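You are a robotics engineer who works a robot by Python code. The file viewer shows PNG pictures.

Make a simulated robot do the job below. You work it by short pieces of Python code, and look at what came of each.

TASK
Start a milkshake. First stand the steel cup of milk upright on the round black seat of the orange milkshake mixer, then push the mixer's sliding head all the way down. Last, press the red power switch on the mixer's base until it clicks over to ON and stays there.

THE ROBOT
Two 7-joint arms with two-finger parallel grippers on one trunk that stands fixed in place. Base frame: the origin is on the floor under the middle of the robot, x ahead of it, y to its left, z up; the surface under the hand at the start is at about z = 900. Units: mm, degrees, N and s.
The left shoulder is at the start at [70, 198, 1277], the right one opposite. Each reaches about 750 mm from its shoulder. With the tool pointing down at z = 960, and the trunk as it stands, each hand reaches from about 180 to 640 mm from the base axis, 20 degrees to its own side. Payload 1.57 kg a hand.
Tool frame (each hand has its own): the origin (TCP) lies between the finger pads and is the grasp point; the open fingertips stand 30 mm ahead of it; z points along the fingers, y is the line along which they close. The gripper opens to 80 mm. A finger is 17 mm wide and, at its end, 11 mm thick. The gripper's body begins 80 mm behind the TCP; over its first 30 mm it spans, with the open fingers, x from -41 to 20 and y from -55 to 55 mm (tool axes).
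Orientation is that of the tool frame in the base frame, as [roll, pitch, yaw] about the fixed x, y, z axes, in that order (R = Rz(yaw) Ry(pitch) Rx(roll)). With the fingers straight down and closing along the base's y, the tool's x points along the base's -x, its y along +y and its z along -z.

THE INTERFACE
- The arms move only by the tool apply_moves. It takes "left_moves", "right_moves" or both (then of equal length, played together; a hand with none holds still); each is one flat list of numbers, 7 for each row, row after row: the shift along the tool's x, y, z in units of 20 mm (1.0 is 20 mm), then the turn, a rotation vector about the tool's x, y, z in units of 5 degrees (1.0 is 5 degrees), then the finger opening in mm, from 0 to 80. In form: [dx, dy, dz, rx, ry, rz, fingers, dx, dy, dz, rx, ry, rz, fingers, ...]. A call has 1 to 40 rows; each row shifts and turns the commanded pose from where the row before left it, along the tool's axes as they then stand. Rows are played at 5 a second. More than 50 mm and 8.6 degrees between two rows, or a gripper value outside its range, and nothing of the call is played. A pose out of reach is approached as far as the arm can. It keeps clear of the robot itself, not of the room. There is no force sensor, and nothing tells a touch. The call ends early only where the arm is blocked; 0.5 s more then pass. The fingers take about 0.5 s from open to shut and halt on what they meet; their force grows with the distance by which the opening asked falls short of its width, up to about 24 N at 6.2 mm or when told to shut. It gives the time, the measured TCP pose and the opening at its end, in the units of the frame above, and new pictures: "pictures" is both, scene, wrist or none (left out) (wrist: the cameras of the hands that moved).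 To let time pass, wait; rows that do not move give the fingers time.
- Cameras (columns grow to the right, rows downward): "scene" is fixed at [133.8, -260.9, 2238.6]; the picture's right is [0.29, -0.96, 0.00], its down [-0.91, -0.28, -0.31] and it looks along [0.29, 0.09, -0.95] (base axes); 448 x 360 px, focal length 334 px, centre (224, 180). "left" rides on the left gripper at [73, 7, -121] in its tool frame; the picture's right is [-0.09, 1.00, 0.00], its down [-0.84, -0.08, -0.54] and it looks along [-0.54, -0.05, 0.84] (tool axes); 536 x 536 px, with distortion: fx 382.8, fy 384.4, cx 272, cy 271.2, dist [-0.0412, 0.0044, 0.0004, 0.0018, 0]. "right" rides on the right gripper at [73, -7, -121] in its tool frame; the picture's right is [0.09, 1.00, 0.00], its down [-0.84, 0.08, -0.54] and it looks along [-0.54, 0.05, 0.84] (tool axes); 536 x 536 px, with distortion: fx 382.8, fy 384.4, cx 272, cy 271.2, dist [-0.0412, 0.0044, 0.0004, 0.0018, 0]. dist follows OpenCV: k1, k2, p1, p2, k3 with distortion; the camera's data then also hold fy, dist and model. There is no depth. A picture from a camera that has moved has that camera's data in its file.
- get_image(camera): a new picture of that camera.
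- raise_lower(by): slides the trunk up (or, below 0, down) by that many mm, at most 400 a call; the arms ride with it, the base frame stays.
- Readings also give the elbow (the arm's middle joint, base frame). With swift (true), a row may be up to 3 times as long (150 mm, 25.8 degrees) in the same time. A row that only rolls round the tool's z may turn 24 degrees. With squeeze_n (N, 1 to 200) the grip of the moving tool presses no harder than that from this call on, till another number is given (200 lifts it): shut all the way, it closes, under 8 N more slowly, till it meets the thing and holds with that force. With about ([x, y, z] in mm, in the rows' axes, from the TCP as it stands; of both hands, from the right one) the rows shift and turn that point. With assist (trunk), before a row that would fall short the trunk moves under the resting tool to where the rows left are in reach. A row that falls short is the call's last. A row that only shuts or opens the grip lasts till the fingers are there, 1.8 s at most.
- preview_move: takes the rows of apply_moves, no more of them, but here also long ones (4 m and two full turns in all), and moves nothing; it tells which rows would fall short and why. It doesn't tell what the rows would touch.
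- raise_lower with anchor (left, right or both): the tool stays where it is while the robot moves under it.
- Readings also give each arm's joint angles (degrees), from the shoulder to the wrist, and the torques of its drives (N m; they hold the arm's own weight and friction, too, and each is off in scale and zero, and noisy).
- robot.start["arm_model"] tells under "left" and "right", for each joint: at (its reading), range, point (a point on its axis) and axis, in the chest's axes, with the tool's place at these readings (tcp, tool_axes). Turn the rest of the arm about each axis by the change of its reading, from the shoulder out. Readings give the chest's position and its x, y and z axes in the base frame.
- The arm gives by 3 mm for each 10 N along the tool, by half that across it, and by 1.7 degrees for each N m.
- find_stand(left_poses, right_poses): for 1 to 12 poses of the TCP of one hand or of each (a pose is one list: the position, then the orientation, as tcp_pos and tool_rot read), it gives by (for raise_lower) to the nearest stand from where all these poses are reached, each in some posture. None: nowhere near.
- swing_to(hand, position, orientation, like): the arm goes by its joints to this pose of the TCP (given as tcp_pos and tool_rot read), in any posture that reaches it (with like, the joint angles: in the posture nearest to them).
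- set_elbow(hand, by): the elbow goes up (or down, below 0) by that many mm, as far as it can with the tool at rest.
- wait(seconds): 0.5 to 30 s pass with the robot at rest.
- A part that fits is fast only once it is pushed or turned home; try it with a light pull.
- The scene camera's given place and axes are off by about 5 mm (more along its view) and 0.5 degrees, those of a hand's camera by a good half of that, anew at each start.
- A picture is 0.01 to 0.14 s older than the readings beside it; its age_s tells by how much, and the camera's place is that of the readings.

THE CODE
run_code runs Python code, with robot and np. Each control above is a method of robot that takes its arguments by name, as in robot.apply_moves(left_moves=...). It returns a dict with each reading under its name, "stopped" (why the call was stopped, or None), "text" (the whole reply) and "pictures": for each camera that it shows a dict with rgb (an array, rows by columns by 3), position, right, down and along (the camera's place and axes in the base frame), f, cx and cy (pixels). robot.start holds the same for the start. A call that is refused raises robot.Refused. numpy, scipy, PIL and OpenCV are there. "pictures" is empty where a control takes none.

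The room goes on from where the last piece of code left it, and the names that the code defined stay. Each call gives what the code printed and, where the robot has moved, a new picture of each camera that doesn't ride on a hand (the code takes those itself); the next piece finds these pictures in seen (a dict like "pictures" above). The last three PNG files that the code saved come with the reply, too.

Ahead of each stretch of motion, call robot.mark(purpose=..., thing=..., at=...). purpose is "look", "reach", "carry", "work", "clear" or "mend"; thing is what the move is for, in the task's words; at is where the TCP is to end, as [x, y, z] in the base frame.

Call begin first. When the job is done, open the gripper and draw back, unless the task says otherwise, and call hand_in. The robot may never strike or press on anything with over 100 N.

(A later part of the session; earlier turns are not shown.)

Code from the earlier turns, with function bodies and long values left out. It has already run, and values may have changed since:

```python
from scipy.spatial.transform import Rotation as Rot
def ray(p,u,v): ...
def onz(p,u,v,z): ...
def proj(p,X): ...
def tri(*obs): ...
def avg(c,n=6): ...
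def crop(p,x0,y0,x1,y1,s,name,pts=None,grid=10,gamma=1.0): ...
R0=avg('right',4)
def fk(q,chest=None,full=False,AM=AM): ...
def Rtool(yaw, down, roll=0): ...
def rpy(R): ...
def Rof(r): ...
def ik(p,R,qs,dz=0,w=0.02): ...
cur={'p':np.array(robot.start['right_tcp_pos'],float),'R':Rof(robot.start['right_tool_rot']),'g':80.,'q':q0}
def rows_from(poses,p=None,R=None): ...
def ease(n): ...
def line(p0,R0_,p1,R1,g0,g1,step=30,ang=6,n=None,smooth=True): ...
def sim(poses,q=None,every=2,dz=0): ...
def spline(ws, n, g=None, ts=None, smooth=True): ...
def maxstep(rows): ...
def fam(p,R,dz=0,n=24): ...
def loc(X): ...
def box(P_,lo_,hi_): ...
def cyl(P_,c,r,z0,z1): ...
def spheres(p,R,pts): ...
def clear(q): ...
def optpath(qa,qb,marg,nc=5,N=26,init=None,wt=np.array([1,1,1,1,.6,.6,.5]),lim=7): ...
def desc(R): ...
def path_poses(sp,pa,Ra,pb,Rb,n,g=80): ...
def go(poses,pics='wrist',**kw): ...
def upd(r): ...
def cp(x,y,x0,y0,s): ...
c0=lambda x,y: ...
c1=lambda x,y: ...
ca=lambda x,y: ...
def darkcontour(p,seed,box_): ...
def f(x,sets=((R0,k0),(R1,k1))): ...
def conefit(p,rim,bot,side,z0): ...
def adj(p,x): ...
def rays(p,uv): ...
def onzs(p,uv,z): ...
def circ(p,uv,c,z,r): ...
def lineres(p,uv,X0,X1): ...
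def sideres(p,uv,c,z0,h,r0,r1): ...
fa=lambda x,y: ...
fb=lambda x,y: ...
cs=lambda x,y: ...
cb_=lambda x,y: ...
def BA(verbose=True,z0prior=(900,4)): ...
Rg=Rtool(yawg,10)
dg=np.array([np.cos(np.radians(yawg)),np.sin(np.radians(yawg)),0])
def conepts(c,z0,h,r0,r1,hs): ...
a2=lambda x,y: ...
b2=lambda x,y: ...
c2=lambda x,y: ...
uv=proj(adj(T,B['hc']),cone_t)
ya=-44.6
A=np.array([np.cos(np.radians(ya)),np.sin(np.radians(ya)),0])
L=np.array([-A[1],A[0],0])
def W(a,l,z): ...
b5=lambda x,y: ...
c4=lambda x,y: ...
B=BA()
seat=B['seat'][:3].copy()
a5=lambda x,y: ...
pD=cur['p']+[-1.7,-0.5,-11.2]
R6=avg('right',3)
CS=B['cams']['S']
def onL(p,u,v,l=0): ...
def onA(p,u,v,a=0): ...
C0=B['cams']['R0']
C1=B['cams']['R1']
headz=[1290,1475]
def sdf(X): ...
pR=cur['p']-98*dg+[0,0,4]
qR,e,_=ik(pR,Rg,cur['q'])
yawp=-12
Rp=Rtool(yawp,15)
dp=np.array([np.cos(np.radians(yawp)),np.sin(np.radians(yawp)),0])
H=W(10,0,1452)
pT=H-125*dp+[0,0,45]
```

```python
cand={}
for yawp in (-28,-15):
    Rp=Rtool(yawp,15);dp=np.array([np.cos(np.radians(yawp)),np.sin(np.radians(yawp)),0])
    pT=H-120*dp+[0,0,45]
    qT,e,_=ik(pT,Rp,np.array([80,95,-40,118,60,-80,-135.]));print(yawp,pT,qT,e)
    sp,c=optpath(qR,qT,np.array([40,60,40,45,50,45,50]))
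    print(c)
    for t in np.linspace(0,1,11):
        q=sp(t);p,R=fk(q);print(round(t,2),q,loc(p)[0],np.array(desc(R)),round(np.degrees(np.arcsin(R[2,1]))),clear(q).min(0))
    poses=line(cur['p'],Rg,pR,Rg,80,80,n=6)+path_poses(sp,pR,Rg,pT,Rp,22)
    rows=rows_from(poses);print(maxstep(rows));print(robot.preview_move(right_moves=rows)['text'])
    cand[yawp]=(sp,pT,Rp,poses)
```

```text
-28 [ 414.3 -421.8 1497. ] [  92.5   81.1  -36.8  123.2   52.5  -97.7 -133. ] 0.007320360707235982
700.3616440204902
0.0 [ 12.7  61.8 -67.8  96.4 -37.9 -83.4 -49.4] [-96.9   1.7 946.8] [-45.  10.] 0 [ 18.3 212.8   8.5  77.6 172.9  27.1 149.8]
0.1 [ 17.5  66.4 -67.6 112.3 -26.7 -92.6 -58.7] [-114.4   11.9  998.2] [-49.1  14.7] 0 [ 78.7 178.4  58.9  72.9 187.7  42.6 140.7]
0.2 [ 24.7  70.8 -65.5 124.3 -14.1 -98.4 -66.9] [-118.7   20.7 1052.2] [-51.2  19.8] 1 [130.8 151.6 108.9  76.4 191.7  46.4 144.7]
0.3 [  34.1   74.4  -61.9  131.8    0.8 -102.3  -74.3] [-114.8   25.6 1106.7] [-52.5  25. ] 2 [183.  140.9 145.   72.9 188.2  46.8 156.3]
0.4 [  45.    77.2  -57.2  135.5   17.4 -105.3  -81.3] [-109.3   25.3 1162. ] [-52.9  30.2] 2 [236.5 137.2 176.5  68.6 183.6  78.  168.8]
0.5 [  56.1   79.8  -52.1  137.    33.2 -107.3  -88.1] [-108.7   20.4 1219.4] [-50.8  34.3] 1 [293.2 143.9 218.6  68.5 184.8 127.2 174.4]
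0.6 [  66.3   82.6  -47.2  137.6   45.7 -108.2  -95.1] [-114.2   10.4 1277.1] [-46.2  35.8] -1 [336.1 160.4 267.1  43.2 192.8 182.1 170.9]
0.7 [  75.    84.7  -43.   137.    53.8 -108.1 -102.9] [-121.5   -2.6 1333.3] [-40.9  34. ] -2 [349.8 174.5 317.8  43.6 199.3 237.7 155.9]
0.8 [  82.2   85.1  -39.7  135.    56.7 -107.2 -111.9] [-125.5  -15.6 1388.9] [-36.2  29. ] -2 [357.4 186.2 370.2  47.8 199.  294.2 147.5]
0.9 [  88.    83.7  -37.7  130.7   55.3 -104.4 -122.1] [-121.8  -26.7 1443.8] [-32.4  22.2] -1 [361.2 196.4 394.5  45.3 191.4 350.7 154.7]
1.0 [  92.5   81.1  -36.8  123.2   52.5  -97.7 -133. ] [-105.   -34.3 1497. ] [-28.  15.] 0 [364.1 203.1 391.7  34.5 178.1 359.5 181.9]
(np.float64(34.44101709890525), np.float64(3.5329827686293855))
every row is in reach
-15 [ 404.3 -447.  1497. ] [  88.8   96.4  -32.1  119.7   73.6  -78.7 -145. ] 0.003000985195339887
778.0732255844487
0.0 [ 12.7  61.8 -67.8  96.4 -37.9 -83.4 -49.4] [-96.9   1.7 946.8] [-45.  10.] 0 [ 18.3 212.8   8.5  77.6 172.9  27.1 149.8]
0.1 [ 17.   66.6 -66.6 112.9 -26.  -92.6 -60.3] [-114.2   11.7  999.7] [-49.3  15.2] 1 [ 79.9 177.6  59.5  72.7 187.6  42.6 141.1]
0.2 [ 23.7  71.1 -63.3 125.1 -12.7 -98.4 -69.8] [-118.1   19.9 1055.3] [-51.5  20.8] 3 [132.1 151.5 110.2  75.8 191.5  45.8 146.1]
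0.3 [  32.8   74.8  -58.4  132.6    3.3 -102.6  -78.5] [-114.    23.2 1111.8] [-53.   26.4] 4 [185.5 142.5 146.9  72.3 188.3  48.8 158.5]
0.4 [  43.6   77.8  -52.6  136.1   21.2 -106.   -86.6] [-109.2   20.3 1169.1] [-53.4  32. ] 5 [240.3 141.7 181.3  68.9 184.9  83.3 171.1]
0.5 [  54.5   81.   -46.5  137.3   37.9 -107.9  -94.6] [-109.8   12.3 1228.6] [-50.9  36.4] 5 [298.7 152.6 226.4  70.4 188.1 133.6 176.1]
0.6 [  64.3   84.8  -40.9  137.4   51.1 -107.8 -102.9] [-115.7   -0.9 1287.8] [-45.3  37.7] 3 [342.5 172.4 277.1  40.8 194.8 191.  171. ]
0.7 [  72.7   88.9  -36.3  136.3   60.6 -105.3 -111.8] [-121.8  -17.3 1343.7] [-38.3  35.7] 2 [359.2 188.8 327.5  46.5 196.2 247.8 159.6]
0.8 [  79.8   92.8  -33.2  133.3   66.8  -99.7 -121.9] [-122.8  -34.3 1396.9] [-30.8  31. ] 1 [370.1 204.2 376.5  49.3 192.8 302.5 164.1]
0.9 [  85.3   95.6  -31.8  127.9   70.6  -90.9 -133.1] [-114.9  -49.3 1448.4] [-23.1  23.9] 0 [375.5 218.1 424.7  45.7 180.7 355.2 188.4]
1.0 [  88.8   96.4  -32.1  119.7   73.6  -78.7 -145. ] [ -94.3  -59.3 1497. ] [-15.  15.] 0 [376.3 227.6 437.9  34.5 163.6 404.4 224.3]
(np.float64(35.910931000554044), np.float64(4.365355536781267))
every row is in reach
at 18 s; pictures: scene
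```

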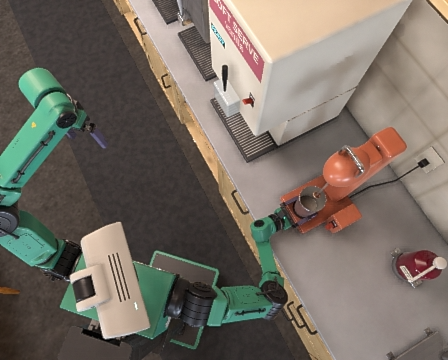

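```python
crop(R0,0,200,130,370,6,'a.png',grid=20)
print(loc(C0['position']))
for a in (0,115,120,125): print(a,onA(C0,34,262,a),onA(C0,25,257,a),onA(C0,41,267,a))
for u,v in [(368.5,141),(381.5,158.5),(370,166.5),(377.5,146.5),(376,134.5),(389,156)]:
    print((u,v),[onA(CS,u,v,a) for a in (110,122)])
```

```text
[[-177.2    2.  1459.1]]
0 [  -0.     0.2 1274.4] [  -0.    -5.  1275.5] [   0.     4.8 1274.3]
115 [ 115.    -0.9 1154.6] [ 115.    -9.5 1156.4] [ 115.     6.6 1154.3]
120 [ 120.    -1.  1149.4] [ 120.    -9.7 1151.2] [ 120.     6.7 1149.1]
125 [ 125.    -1.  1144.2] [ 125.    -9.9 1146.1] [ 125.     6.7 1143.9]
(368.5, 141) [array([ 110. ,   31.4, 1389.3]), array([ 122. ,   34.7, 1370.2])]
(381.5, 158.5) [array([ 110. ,  -27.3, 1389.6]), array([ 122. ,  -25.3, 1370.5])]
(370, 166.5) [array([ 110. ,  -24.1, 1319.2]), array([ 122. ,  -22.1, 1298.4])]
(377.5, 146.5) [array([ 110. ,    3.7, 1407.7]), array([ 122. ,    6.4, 1389. ])]
(376, 134.5) [array([ 110. ,   29.4, 1434.2]), array([ 122. ,   32.6, 1416.1])]
(389, 156) [array([ 110. ,  -34.4, 1423.5]), array([ 122. ,  -32.6, 1405.1])]
at 18 s; pictures: a.png
```

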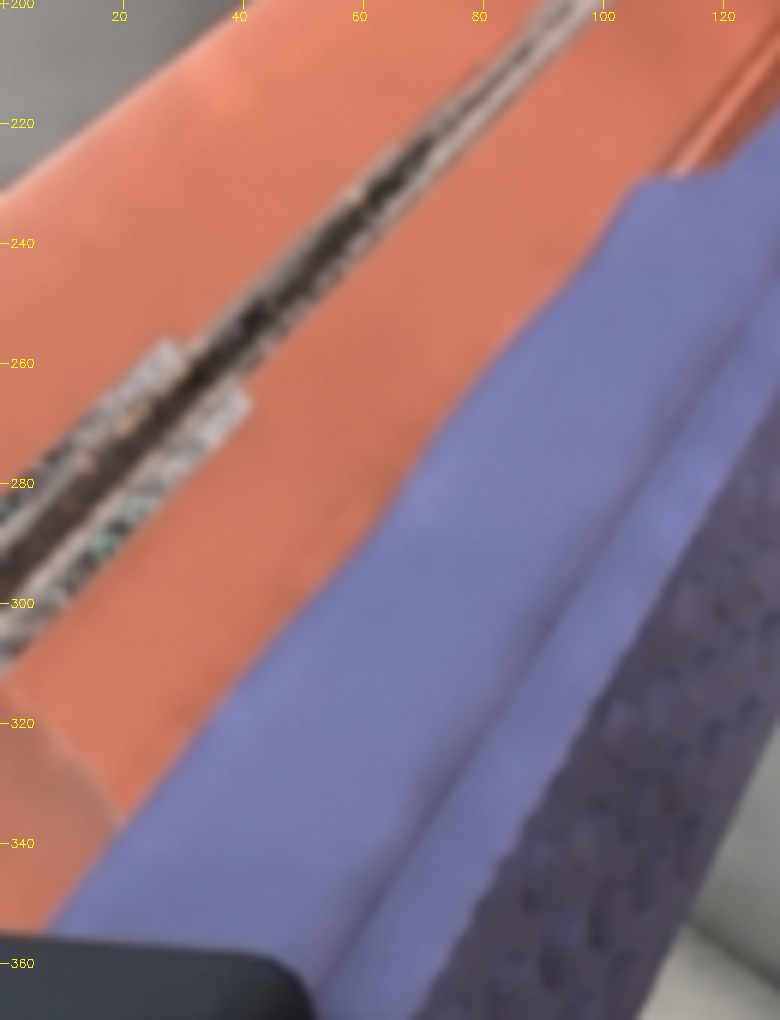

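```python
yawp=-28;sp,pT,Rp,_=cand[yawp];dp=np.array([np.cos(np.radians(yawp)),np.sin(np.radians(yawp)),0])
robot.mark(purpose='clear',thing='steel cup of milk',at=[float(v) for v in pR])
back=[]
p0=cur['p'].copy()
for s_,dz in [(6,1),(18,1.5),(36,2),(58,2.5),(80,3),(98,4)]: back.append((p0-s_*dg+[0,0,dz],Rg,80))
r=go([(p0,Rg,80)]+back,pics='wrist')
R7=r['pictures']['right'];C7=adj(R7,B['hc'])
crop(R7,0,0,536,536,2,'a.png',grid=40)
```

```text
stopped None t 20.3 tcp [ 444.5 -402.4  946.3] rot [179.4, -79.9, -44.2] err [-0.8 -0.5 -0.5] [ 0.2 -0.1 -0.1] g 80.4
 q [ 11.7  61.5 -67.2  96.6 -38.6 -83.8 -49.4] tau [6.87, 4.96, 4.95, 1.76, -0.74, -0.58, -0.23] elbow [106.8, -407.8, 1137.5] chest [2.3, -0.3, 1279.3]
at 20 s; pictures: scene, a.png
```

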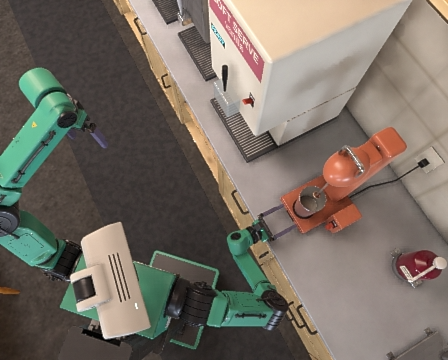

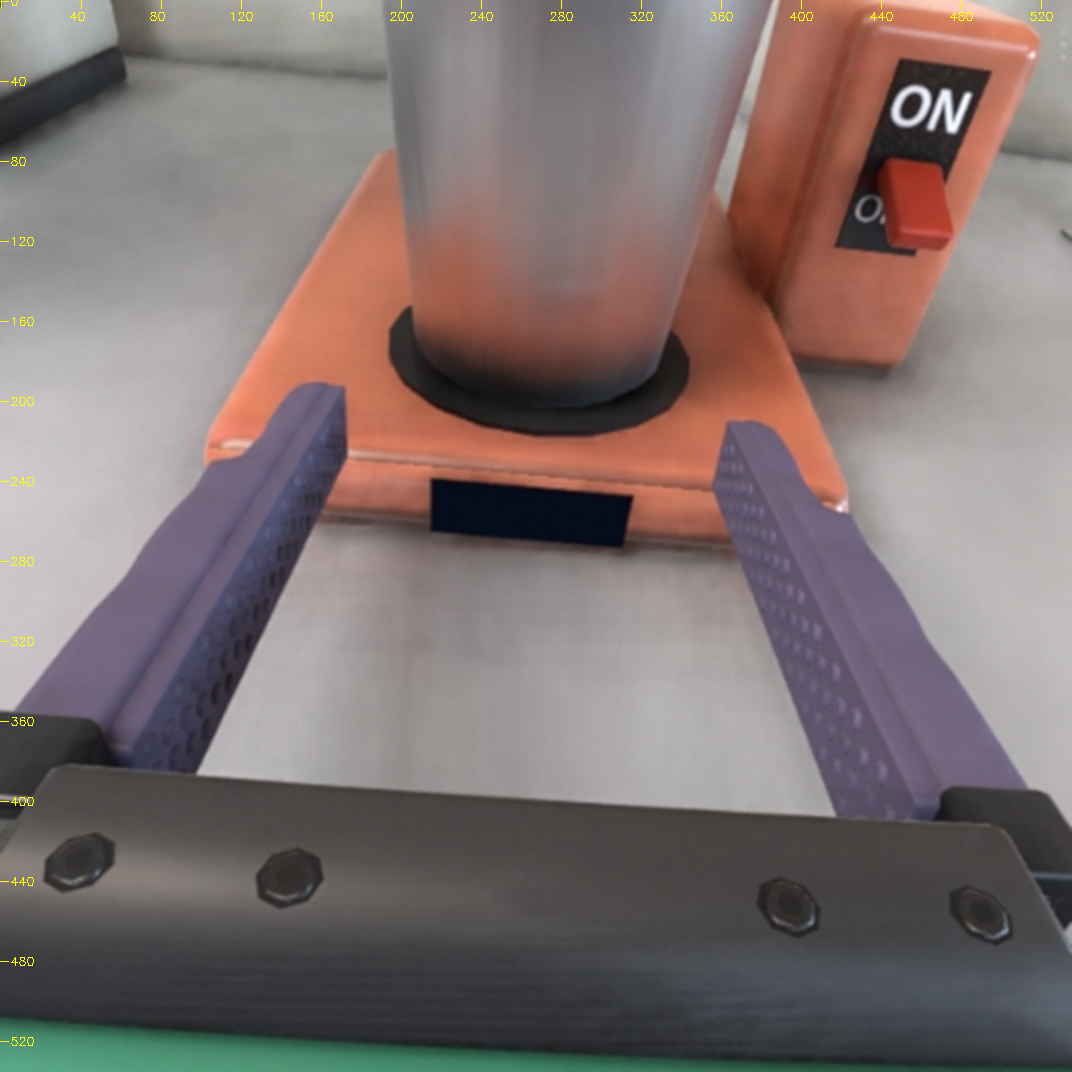

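```python
R7=avg('right',3)
poses=path_poses(sp,cur['p'],cur['R'],pT,Rp,20)
poses=[(p,R,float(np.clip(80-(i-3)*10,0,80))) for i,(p,R,g) in enumerate(poses)]
print(maxstep(rows_from(poses)))
pv=robot.preview_move(right_moves=rows_from(poses));print(pv['text'])
if pv['text'].startswith('every row'):
    robot.mark(purpose='reach',thing="mixer's sliding head",at=[float(v) for v in H+[0,0,15]])
    r=go(poses)
    R8=avg('right',3);C8=adj(R8,B['hc'])
    crop(R8,0,0,536,536,2,'a.png',grid=40)
    S8=avg('scene',4);crop(S8,260,120,410,250,7,'b.png')
```

```text
(np.float64(37.860657465371204), np.float64(3.8791237435211814))
every row is in reach
stopped None t 25.4 tcp [ 412.3 -419.  1496.1] rot [179.5, -74.8, -27.4] err [-2.   2.8 -0.9] [ 0.1 -0.2 -0.2] g 0.1
 q [  76.9   75.8  -19.   124.9   48.6 -102.9 -135.5] tau [6.61, 0.9, 4.29, -1.69, -0.61, 0.53, -0.23] elbow [142.5, -434.5, 1289.7] chest [2.7, 0.0, 1282.8]
at 25 s; pictures: scene, a.png, b.png
```

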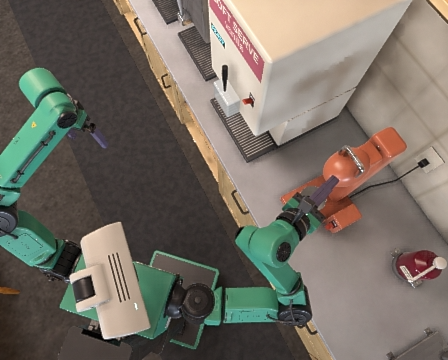

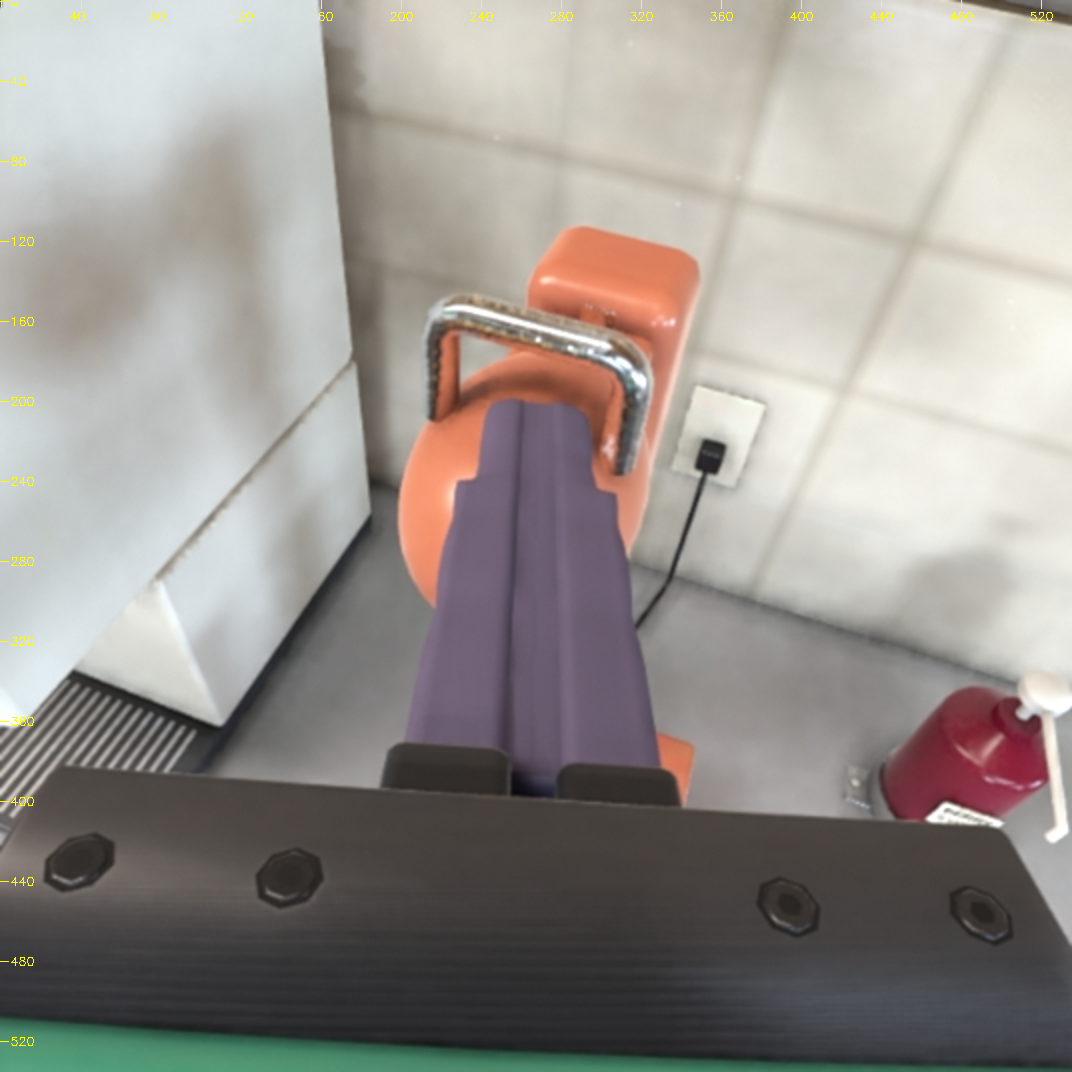

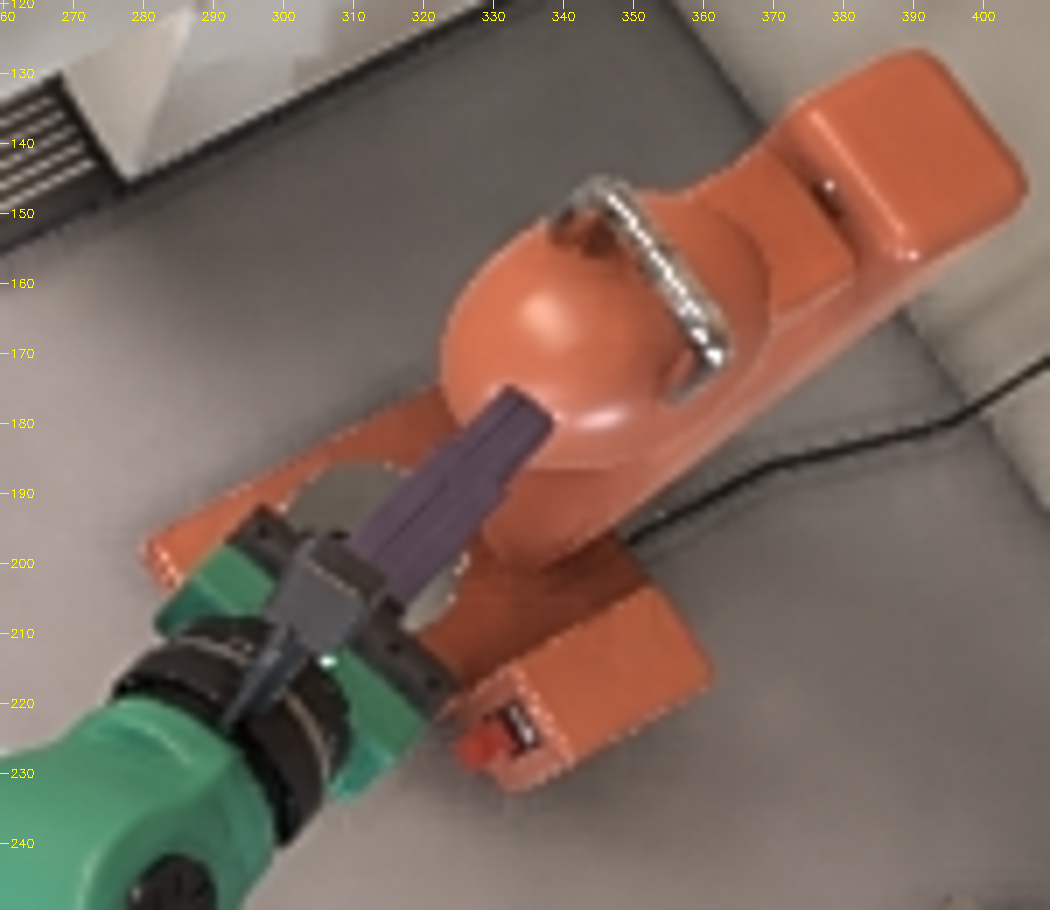

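```python
s8=lambda x,y:cp(x,y,260,120,7);w8=lambda x,y:cp(x,y,0,0,2)
for nm,a,b in [('cornerL',s8(601,192),w8(447,311)),('cornerR',s8(716,352),w8(632,361)),('mid',s8(659,272),w8(540,329)),('footL',s8(559,228),w8(437,414)),('footR',s8(676,393),w8(624,468)),('coltop',s8(915,150),w8(618,265))]:
    X,e=tri((CS,*a),(C8,*b));print(nm,X,e,loc(X))
tip=cur['mp']+cur['mR']@[8.5,0,30];print(proj(CS,tip),s8(533,405))
print('bar thickness',np.linalg.norm(onz(C8,*w8(545,312),1450)-C8['position'])*(34/2)/383)
```

```text
cornerL [ 544.2 -454.1 1452.6] [1.3, 1.3] [[  10.2   33.9 1452.6]]
cornerR [ 496.1 -502.1 1453.3] [0.7, 0.7] [[   9.6  -34.  1453.3]]
mid [ 517.5 -477.3 1457.3] [0.4, 0.4] [[   7.5   -1.3 1457.3]]
footL [ 551.3 -453.4 1402.7] [0.7, 0.7] [[  14.8   39.4 1402.7]]
footR [ 497.3 -507.4 1403.8] [1.2, 1.2] [[  14.3  -37.  1403.8]]
coltop [ 616.8 -573.6 1413.1] [0.0, 0.0] [[ 145.8   -0.2 1413.1]]
[[335.2 177.2]] (335.6428571428571, 177.35714285714286)
bar thickness 12.584204180884148
at 25 s; pictures: none, as the robot has not moved
```

```python
bar=W(9,0,1455)
pC=bar-Rp@[-14.2,0,2]+[1.5,-2,0];print(pC)
ws=[[*cur['p'],yawp,15,0],[*(pC-45*dp+[0,0,26]),yawp,15,0],[*(pC-8*dp+[0,0,19]),yawp,15,0],[*(pC+[0,0,6]),yawp,15,0]]
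appr=spline(ws,8,0)
push=[(pC+[0,0,-d],Rp,0) for d in (0,5,13,24,36,48,60,72,83,91,95)]
full=[(pC+[0,0,-d],Rp,0) for d in range(110,200,15)]
pv=robot.preview_move(right_moves=rows_from(appr+push+full));print(pv['text'])
if pv['text'].startswith('every row'):
    r=go(appr)
    R9=avg('right',2);crop(R9,0,0,536,536,2,'a.png',grid=40,pts=proj(adj(R9,B['hc']),[W(9,l,1455) for l in range(-34,35,4)]))
```

```text
[ 522.6 -480.2 1469.2]
every row is in reach
stopped None t 27.5 tcp [ 521.6 -479.1 1473.4] rot [179.6, -74.8, -27.5] err [-1.   1.1 -1.8] [ 0.1 -0.2 -0.1] g 0.1
 q [  77.    67.4  -29.9  102.4   36.5  -84.2 -143.2] tau [8.6, 1.77, 5.62, 0.25, -0.73, 0.67, -0.23] elbow [180.7, -425.5, 1277.8] chest [3.1, -0.3, 1282.8]
at 28 s; pictures: scene, a.png
```

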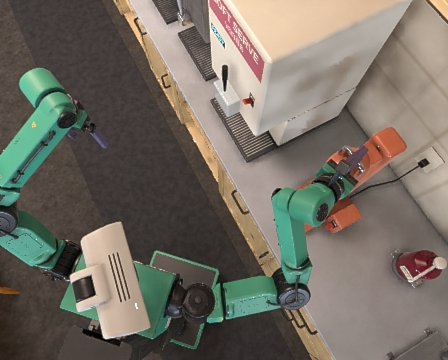

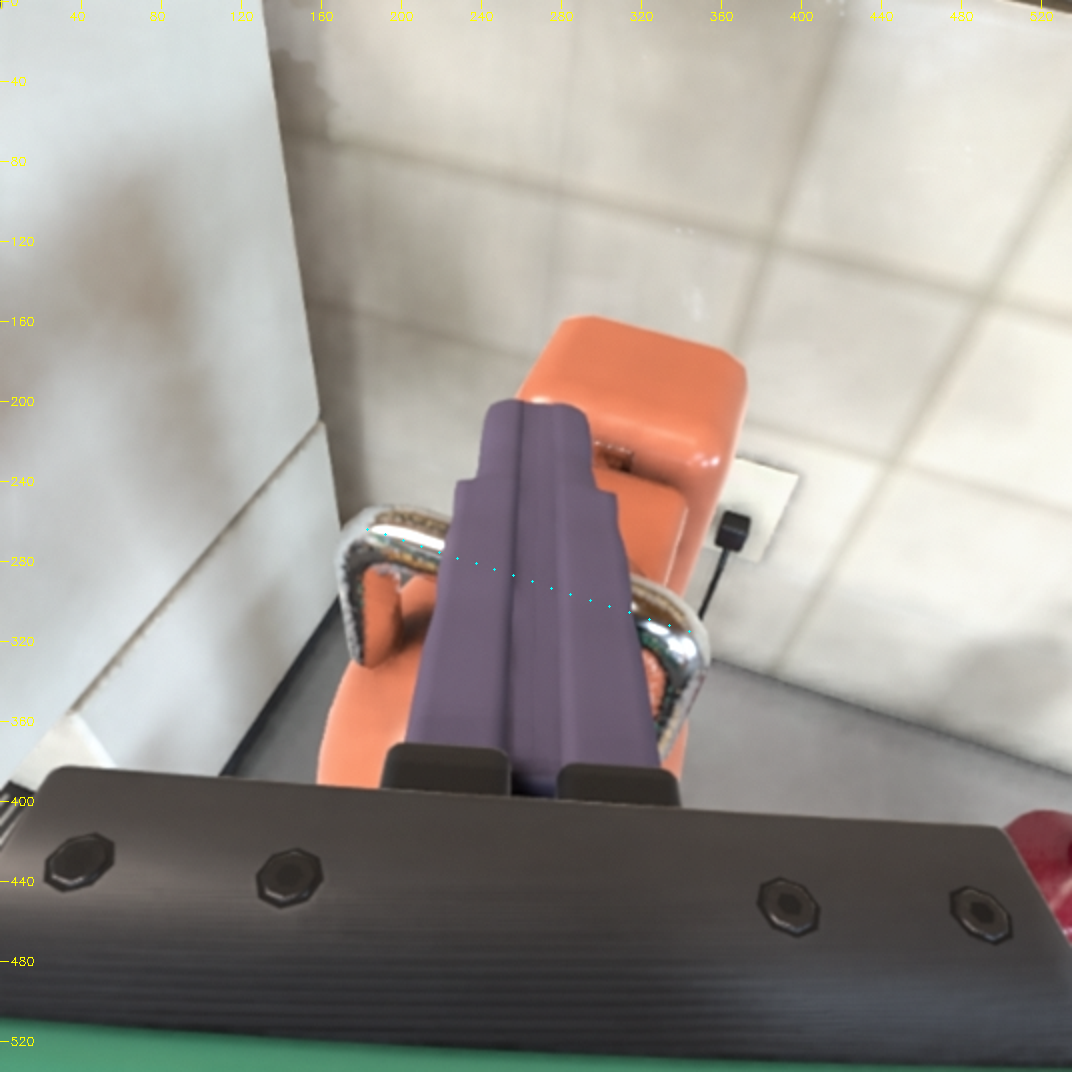

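```python
def jac(q):
    J=np.zeros((6,7));p,R=fk(q)
    for i in range(7):
        d=np.zeros(7);d[i]=0.01;p2,R2_=fk(q+d);J[:3,i]=(p2-p)/1000/np.radians(.01);J[3:,i]=Rot.from_matrix(R2_@R.T).as_rotvec()/np.radians(.01)
    return J
print('tau per 10 N down',jac(cur['q'])[2]*-10)
robot.mark(purpose='work',thing="mixer's sliding head",at=[float(v) for v in pC+[0,0,-150]])
r=go(push)
print('tau per 10 N down',jac(cur['q'])[2]*-10)
R10=avg('right',2);crop(R10,0,0,536,536,2,'a.png',grid=40)
S10=avg('scene',4);crop(S10,260,120,410,250,7,'b.png')
```

```text
tau per 10 N down [-4.5 -0.6 -3.1 -1.5  1.4 -1.6  0. ]
stopped None t 30.1 tcp [ 520.6 -479.1 1374.5] rot [179.9, -75.2, -28.0] err [-2.   1.1  0.3] [-0.1  0.2  0. ] g 0.1
 q [  47.9   95.3  -30.2  117.6   37.9  -60.3 -116. ] tau [5.42, 5.13, 5.66, -0.44, -0.17, 0.16, -0.2] elbow [80.9, -447.4, 1301.2] chest [2.4, -0.6, 1281.2]
tau per 10 N down [-4.5 -1.9 -4.7  0.3  1.8 -0.9  0. ]
at 30 s; pictures: scene, a.png, b.png
```

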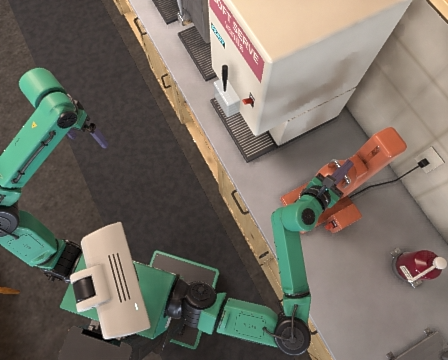

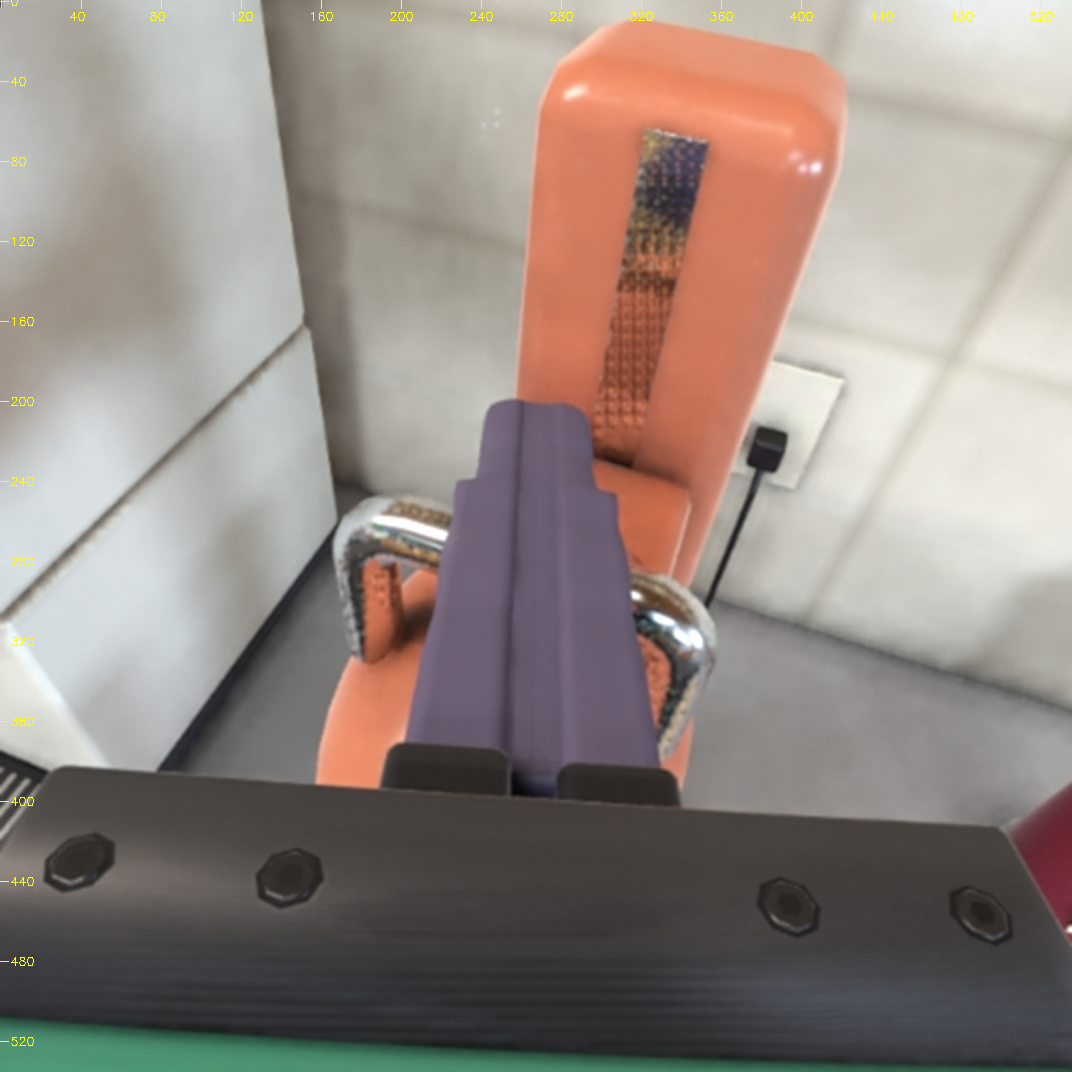

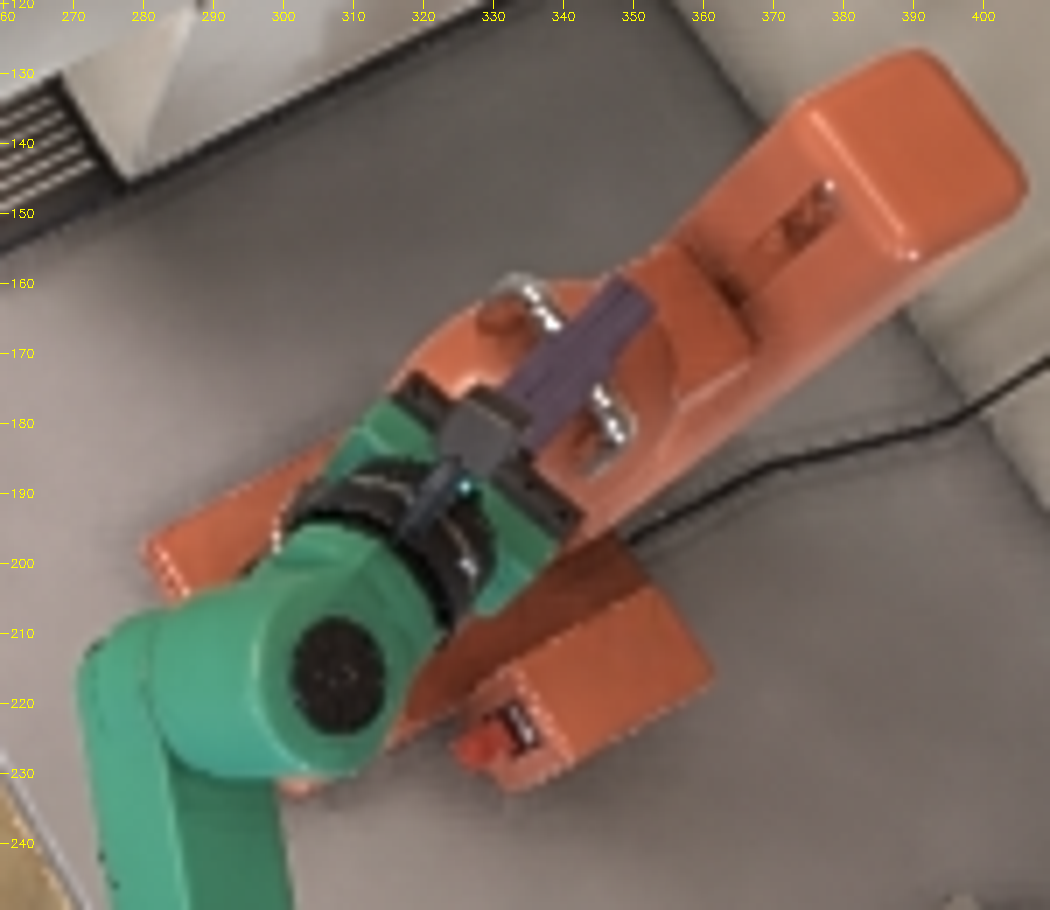

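```python
D=95
def stroke(ds):
    r=go([(pC+[0,0,-d],Rp,0) for d in ds],pics='none');return cur['mp'][2]-cur['p'][2]
e=stroke([101,110,119,127,133]);D=133
while e<2.5 and D<195 and cur['r']['stopped'] is None:
    e=stroke([D+5,D+10]);D+=10
print('D',D,'travel',pC[2]-cur['mp'][2])
R11=avg('right',2);crop(R11,0,0,536,536,2,'a.png',grid=40)
S11=avg('scene',4);crop(S11,260,120,410,250,7,'b.png')
```

```text
stopped None t 31.4 tcp [ 520.9 -479.9 1335.9] rot [179.9, -75.2, -28.0] err [-1.7  0.3 -0.3] [-0.1  0.2  0. ] g 0.1
 q [  46.4  102.2  -39.5  120.3   31.6  -52.4 -104.6] tau [4.61, 5.55, 6.2, -0.6, -0.26, 0.11, -0.23] elbow [61.3, -447.1, 1316.0] chest [2.8, -0.1, 1281.2]
stopped None t 32.2 tcp [ 520.  -479.3 1327.3] rot [-179.8, -75.2, -28.0] err [-2.6  0.9  1.1] [ 0.2  0.2 -0. ] g 0.1
 q [  46.1  103.   -41.5  120.7   29.4  -51.2 -102.1] tau [4.44, 5.7, 5.59, -1.0, -0.09, 0.01, -0.25] elbow [58.2, -446.7, 1318.0] chest [2.3, -0.1, 1281.2]
stopped None t 33.0 tcp [ 520.4 -478.2 1316.7] rot [179.9, -75.2, -27.8] err [-2.2  2.   0.5] [ 0.1  0.2 -0.1] g 0.1
 q [ 45.8 103.6 -43.6 121.1  27.  -50.2 -99.6] tau [4.33, 5.29, 5.8, -0.8, -0.08, -0.05, -0.24] elbow [52.5, -447.2, 1316.2] chest [2.4, -0.9, 1281.2]
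stopped None t 33.8 tcp [ 519.9 -479.4 1307.8] rot [180.0, -75.2, -27.9] err [-2.7  0.8  1.6] [ 0.1  0.2 -0. ] g 0.1
 q [ 45.6 104.2 -45.6 121.3  24.6 -49.2 -97.1] tau [4.38, 5.28, 5.49, -0.41, -0.2, 0.14, -0.2] elbow [52.7, -446.5, 1319.1] chest [2.5, -0.7, 1281.2]
stopped None t 34.6 tcp [ 520.2 -479.8 1300. ] rot [179.8, -75.6, -27.9] err [-2.4  0.4  3.8] [-0.1  0.6 -0. ] g 0.1
 q [ 45.4 104.5 -47.5 121.3  21.8 -48.2 -94.5] tau [1.44, 3.45, 2.78, 0.11, 0.8, 0.12, -0.26] elbow [53.9, -443.5, 1322.7] chest [2.1, -0.1, 1281.4]
D 173 travel 169.23378482350972
at 35 s; pictures: scene, a.png, b.png
```

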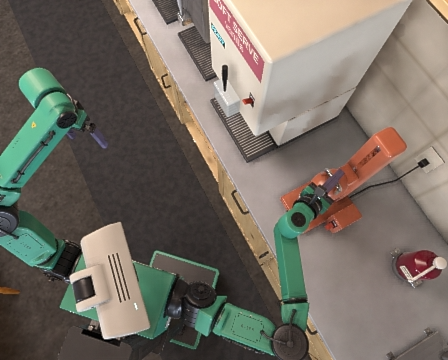

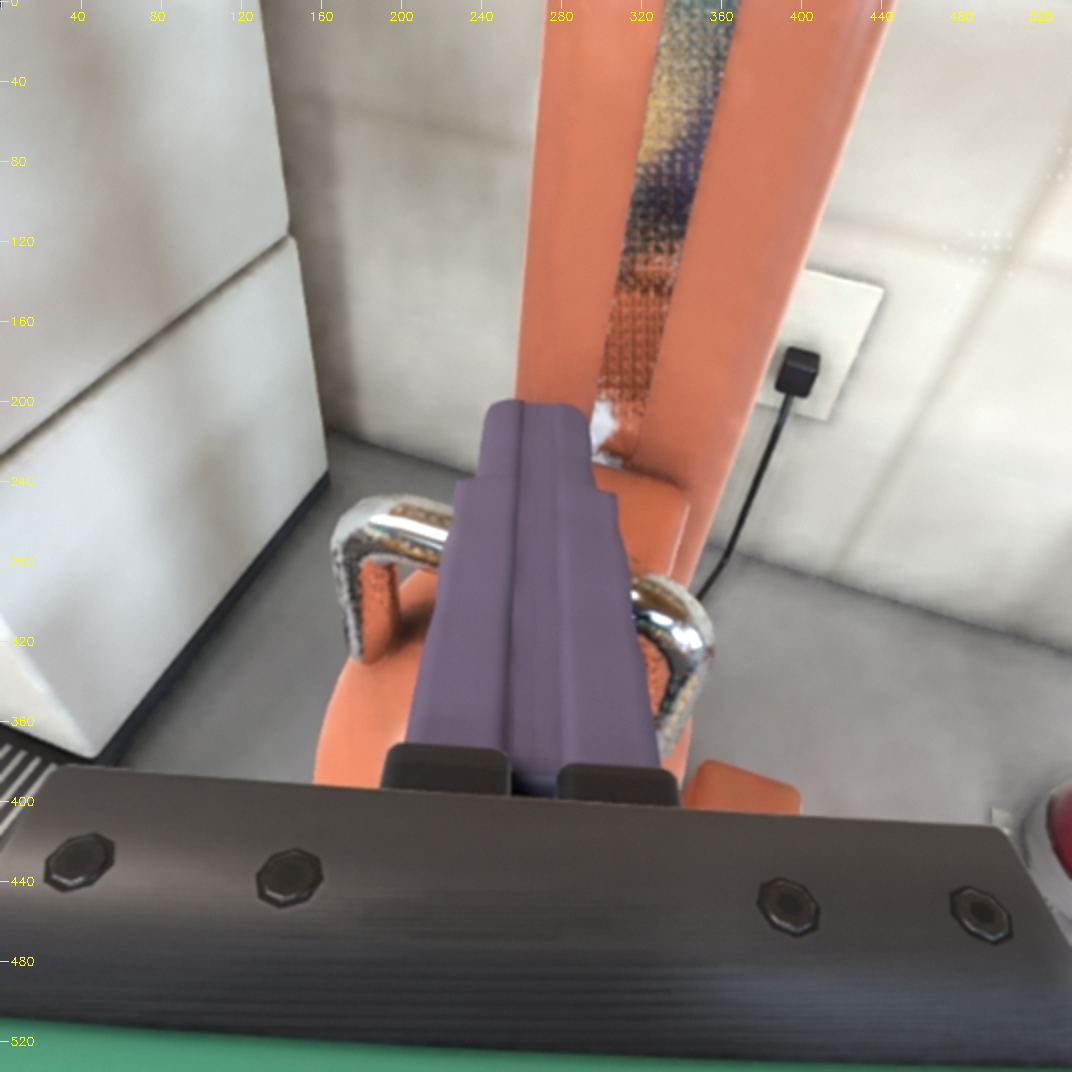

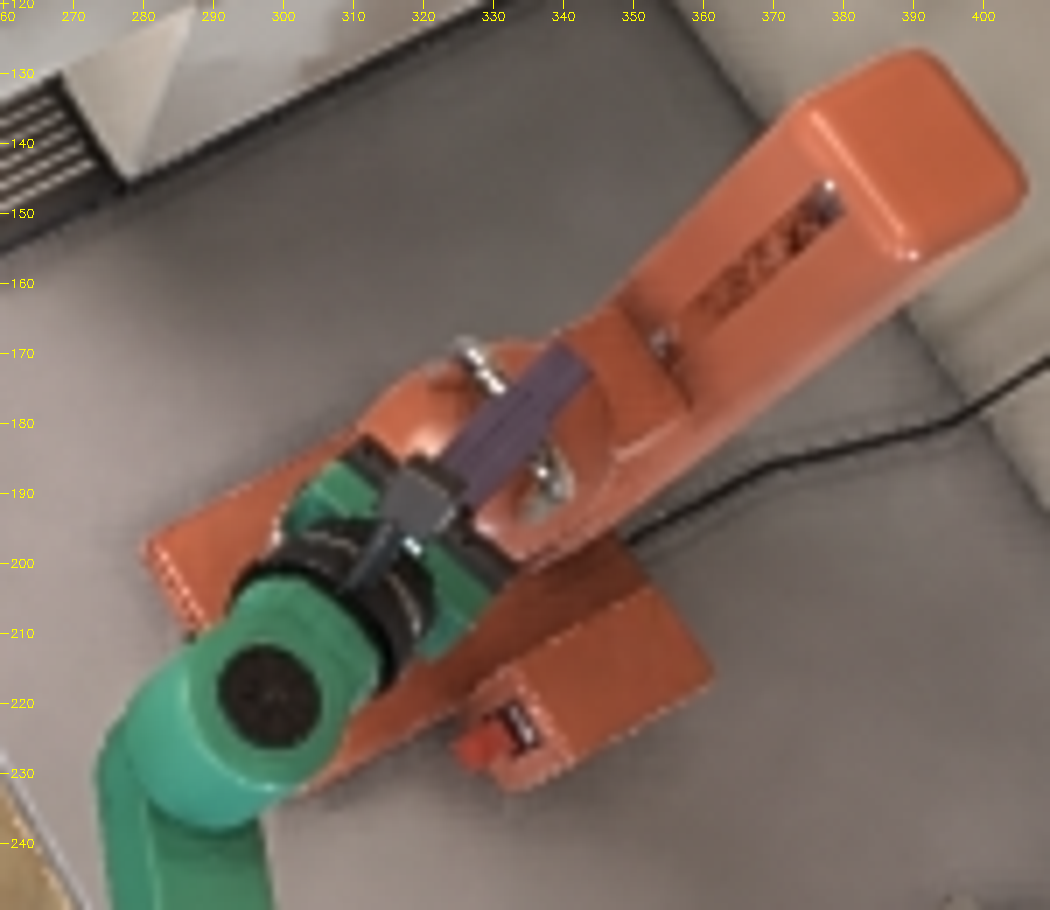

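```python
e=stroke([176,179]);print('travel',pC[2]-cur['mp'][2])
R12=avg('right',2);crop(R12,0,0,536,536,2,'a.png',grid=40)
```

```text
stopped None t 35.3 tcp [ 520.1 -479.7 1299.9] rot [179.9, -76.2, -28.1] err [-2.5  0.5  9.7] [-0.2  1.2  0. ] g 0.1
 q [ 45.3 104.5 -48.1 121.1  20.3 -47.8 -93.4] tau [-3.21, 0.97, -2.69, 1.92, 2.71, -0.05, -0.29] elbow [53.9, -443.5, 1322.7] chest [1.7, 0.3, 1281.5]
travel 169.33378482350963
at 35 s; pictures: scene, a.png
```

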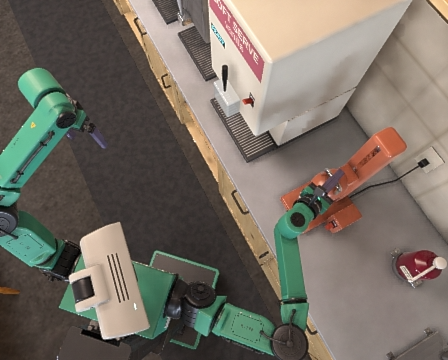

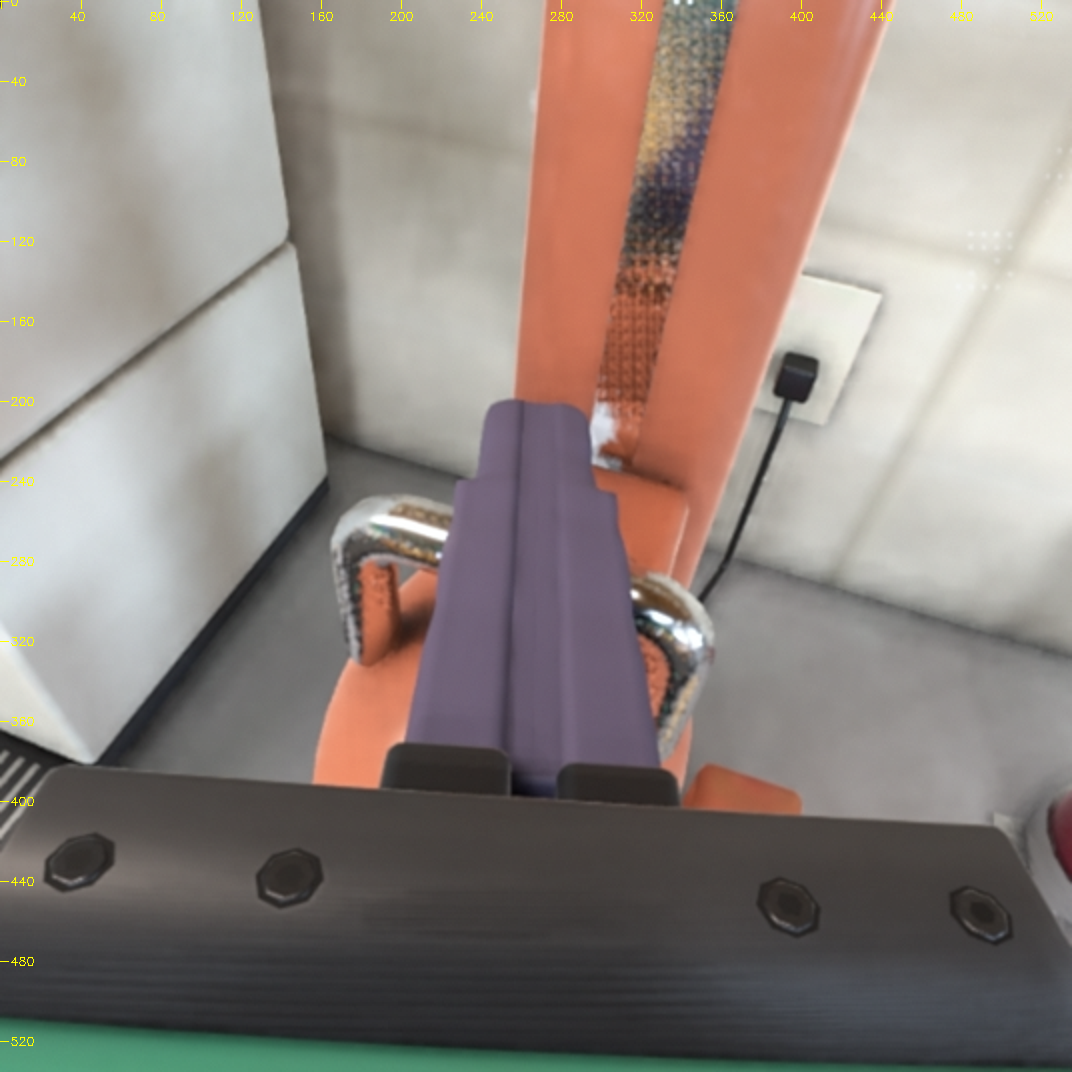

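```python
w7=lambda x,y:cp(x,y,0,0,2)
crop(R7,400,15,510,145,8,'a.png',grid=20,pts=proj(adj(R7,B['hc']),list(B['P'].values())))
headz[:]=[1115,1295]
pU=pC+[0,0,-146]-30*dp
Rs=Rtool(ya,10)
pPre=W(-45,-110,950)
qU,e,_=ik(pU,Rp,cur['q']);print(qU,e,clear(qU).min(0))
qS,e,pts=ik(pPre,Rs,np.array([15,68,-70,85,-35,-70,-35.]));print(qS,e,pts[3],clear(qS).min(0))
def spheres(p,R,pts):
    S=[(p+R@np.array(o),r) for o,r in [((0,0,20),14),((0,0,-5),16),((0,0,-30),20),((-10,35,-100),35),((-10,-35,-100),35),((73,-7,-125),30),((0,0,-160),45),((0,0,-210),55)]]
    S+=[(pts[3]*(1-t)+pts[4]*t,50) for t in (0,1)]+[(pts[4]*(1-t)+pts[5]*t,50) for t in (.33,.66)]
    return np.array([s[0] for s in S]),np.array([s[1] for s in S])
sp2,c=optpath(qU,qS,np.array([40,60,40,40,50,45,50]));print(c)
for t in np.linspace(0,1,13):
    q=sp2(t);p,R=fk(q);print(round(t,2),q,loc(p)[0],np.array(desc(R)),round(np.degrees(np.arcsin(R[2,1]))),clear(q).min(0))
```

```text
[ 47.3 110.2 -44.5 126.9  29.5 -50.1 -96.8] 0.002864821948461976 [399.8 177.2 293.5  10.5  80.4 227.5 226.9]
[  9.9  80.4 -73.   93.4 -37.8 -71.7 -29.6] 0.0027867046914591405 [  89.1 -439.4 1212. ] [ 21.5 302.2   7.2  62.2 122.2   9.1 209.8]
529.7991715139233
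0.0 [ 47.3 110.2 -44.5 126.9  29.5 -50.1 -96.8] [ -15.6   -8.4 1323.2] [-28.  15.] 0 [399.8 198.2 300.    4.1  93.1 226.1 226.9]
0.08 [ 48.6 117.2 -46.9 128.4  26.  -49.1 -91.3] [ -17.1  -41.8 1342.4] [-32.6  11.5] 1 [416.1 223.4 313.5  29.1  93.9 246.4 223.9]
0.17 [ 49.2 123.3 -50.4 129.6  21.5 -48.4 -85.2] [ -19.   -72.7 1349.1] [-36.9   9. ] 1 [418.2 246.7 318.6  37.3  97.3 254.1 222.2]
0.25 [ 48.6 127.5 -54.7 130.7  15.7 -48.7 -78.3] [ -20.9  -97.6 1340.4] [-40.8   7.7] 2 [406.8 264.6 310.3  39.4 106.4 246.  219.4]
0.33 [ 46.2 129.4 -59.4 131.8   8.5 -50.7 -70.5] [ -22.9 -113.  1315.3] [-44.    7.3] 2 [380.9 274.5 285.5  37.7 115.4 223.7 215.7]
0.42 [ 42.4 128.9 -64.1 132.4   0.6 -54.1 -62.4] [ -26.  -120.  1278.7] [-46.    7.4] 2 [344.4 277.9 249.2  42.6 121.9 191.9 217.7]
0.5 [ 37.6 126.  -68.4 132.   -7.3 -58.6 -54.6] [ -30.4 -121.4 1235.5] [-47.1   7.7] 2 [301.7 277.5 206.7  44.9 126.6 156.4 219. ]
0.58 [ 32.1 121.1 -71.8 130.2 -14.6 -63.7 -47.9] [ -36.1 -119.7 1188.9] [-47.3   8.1] 2 [255.6 275.6 161.5  44.5 130.7 116.8 217.5]
0.67 [ 26.5 114.6 -74.3 126.8 -20.9 -68.6 -42.4] [ -42.7 -117.  1140.4] [-46.9   8.4] 2 [208.  273.8 116.1  43.3 135.2  79.4 210.8]
0.75 [ 21.1 106.9 -75.7 121.6 -26.3 -72.4 -38. ] [ -49.  -114.4 1091.6] [-46.2   8.7] 1 [160.  272.9  74.2  48.4 139.6  57.4 205. ]
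0.83 [ 16.5  98.6 -75.9 114.3 -30.7 -74.3 -34.6] [ -52.3 -112.6 1043.5] [-45.4   9.1] 1 [112.9 276.8  43.   79.2 141.8  55.5 202.2]
0.92 [ 12.7  89.7 -75.  104.9 -34.4 -74.2 -31.9] [ -51.3 -111.1  996.2] [-44.8   9.5] 0 [ 66.6 287.   35.6  83.8 140.2  53.6 203.5]
1.0 [  9.9  80.4 -73.   93.4 -37.8 -71.7 -29.6] [ -45. -110.  950.] [-44.6  10. ] 0 [ 21.5 302.2  17.7  94.9 134.   50.9 209.8]
at 35 s; pictures: a.png
```

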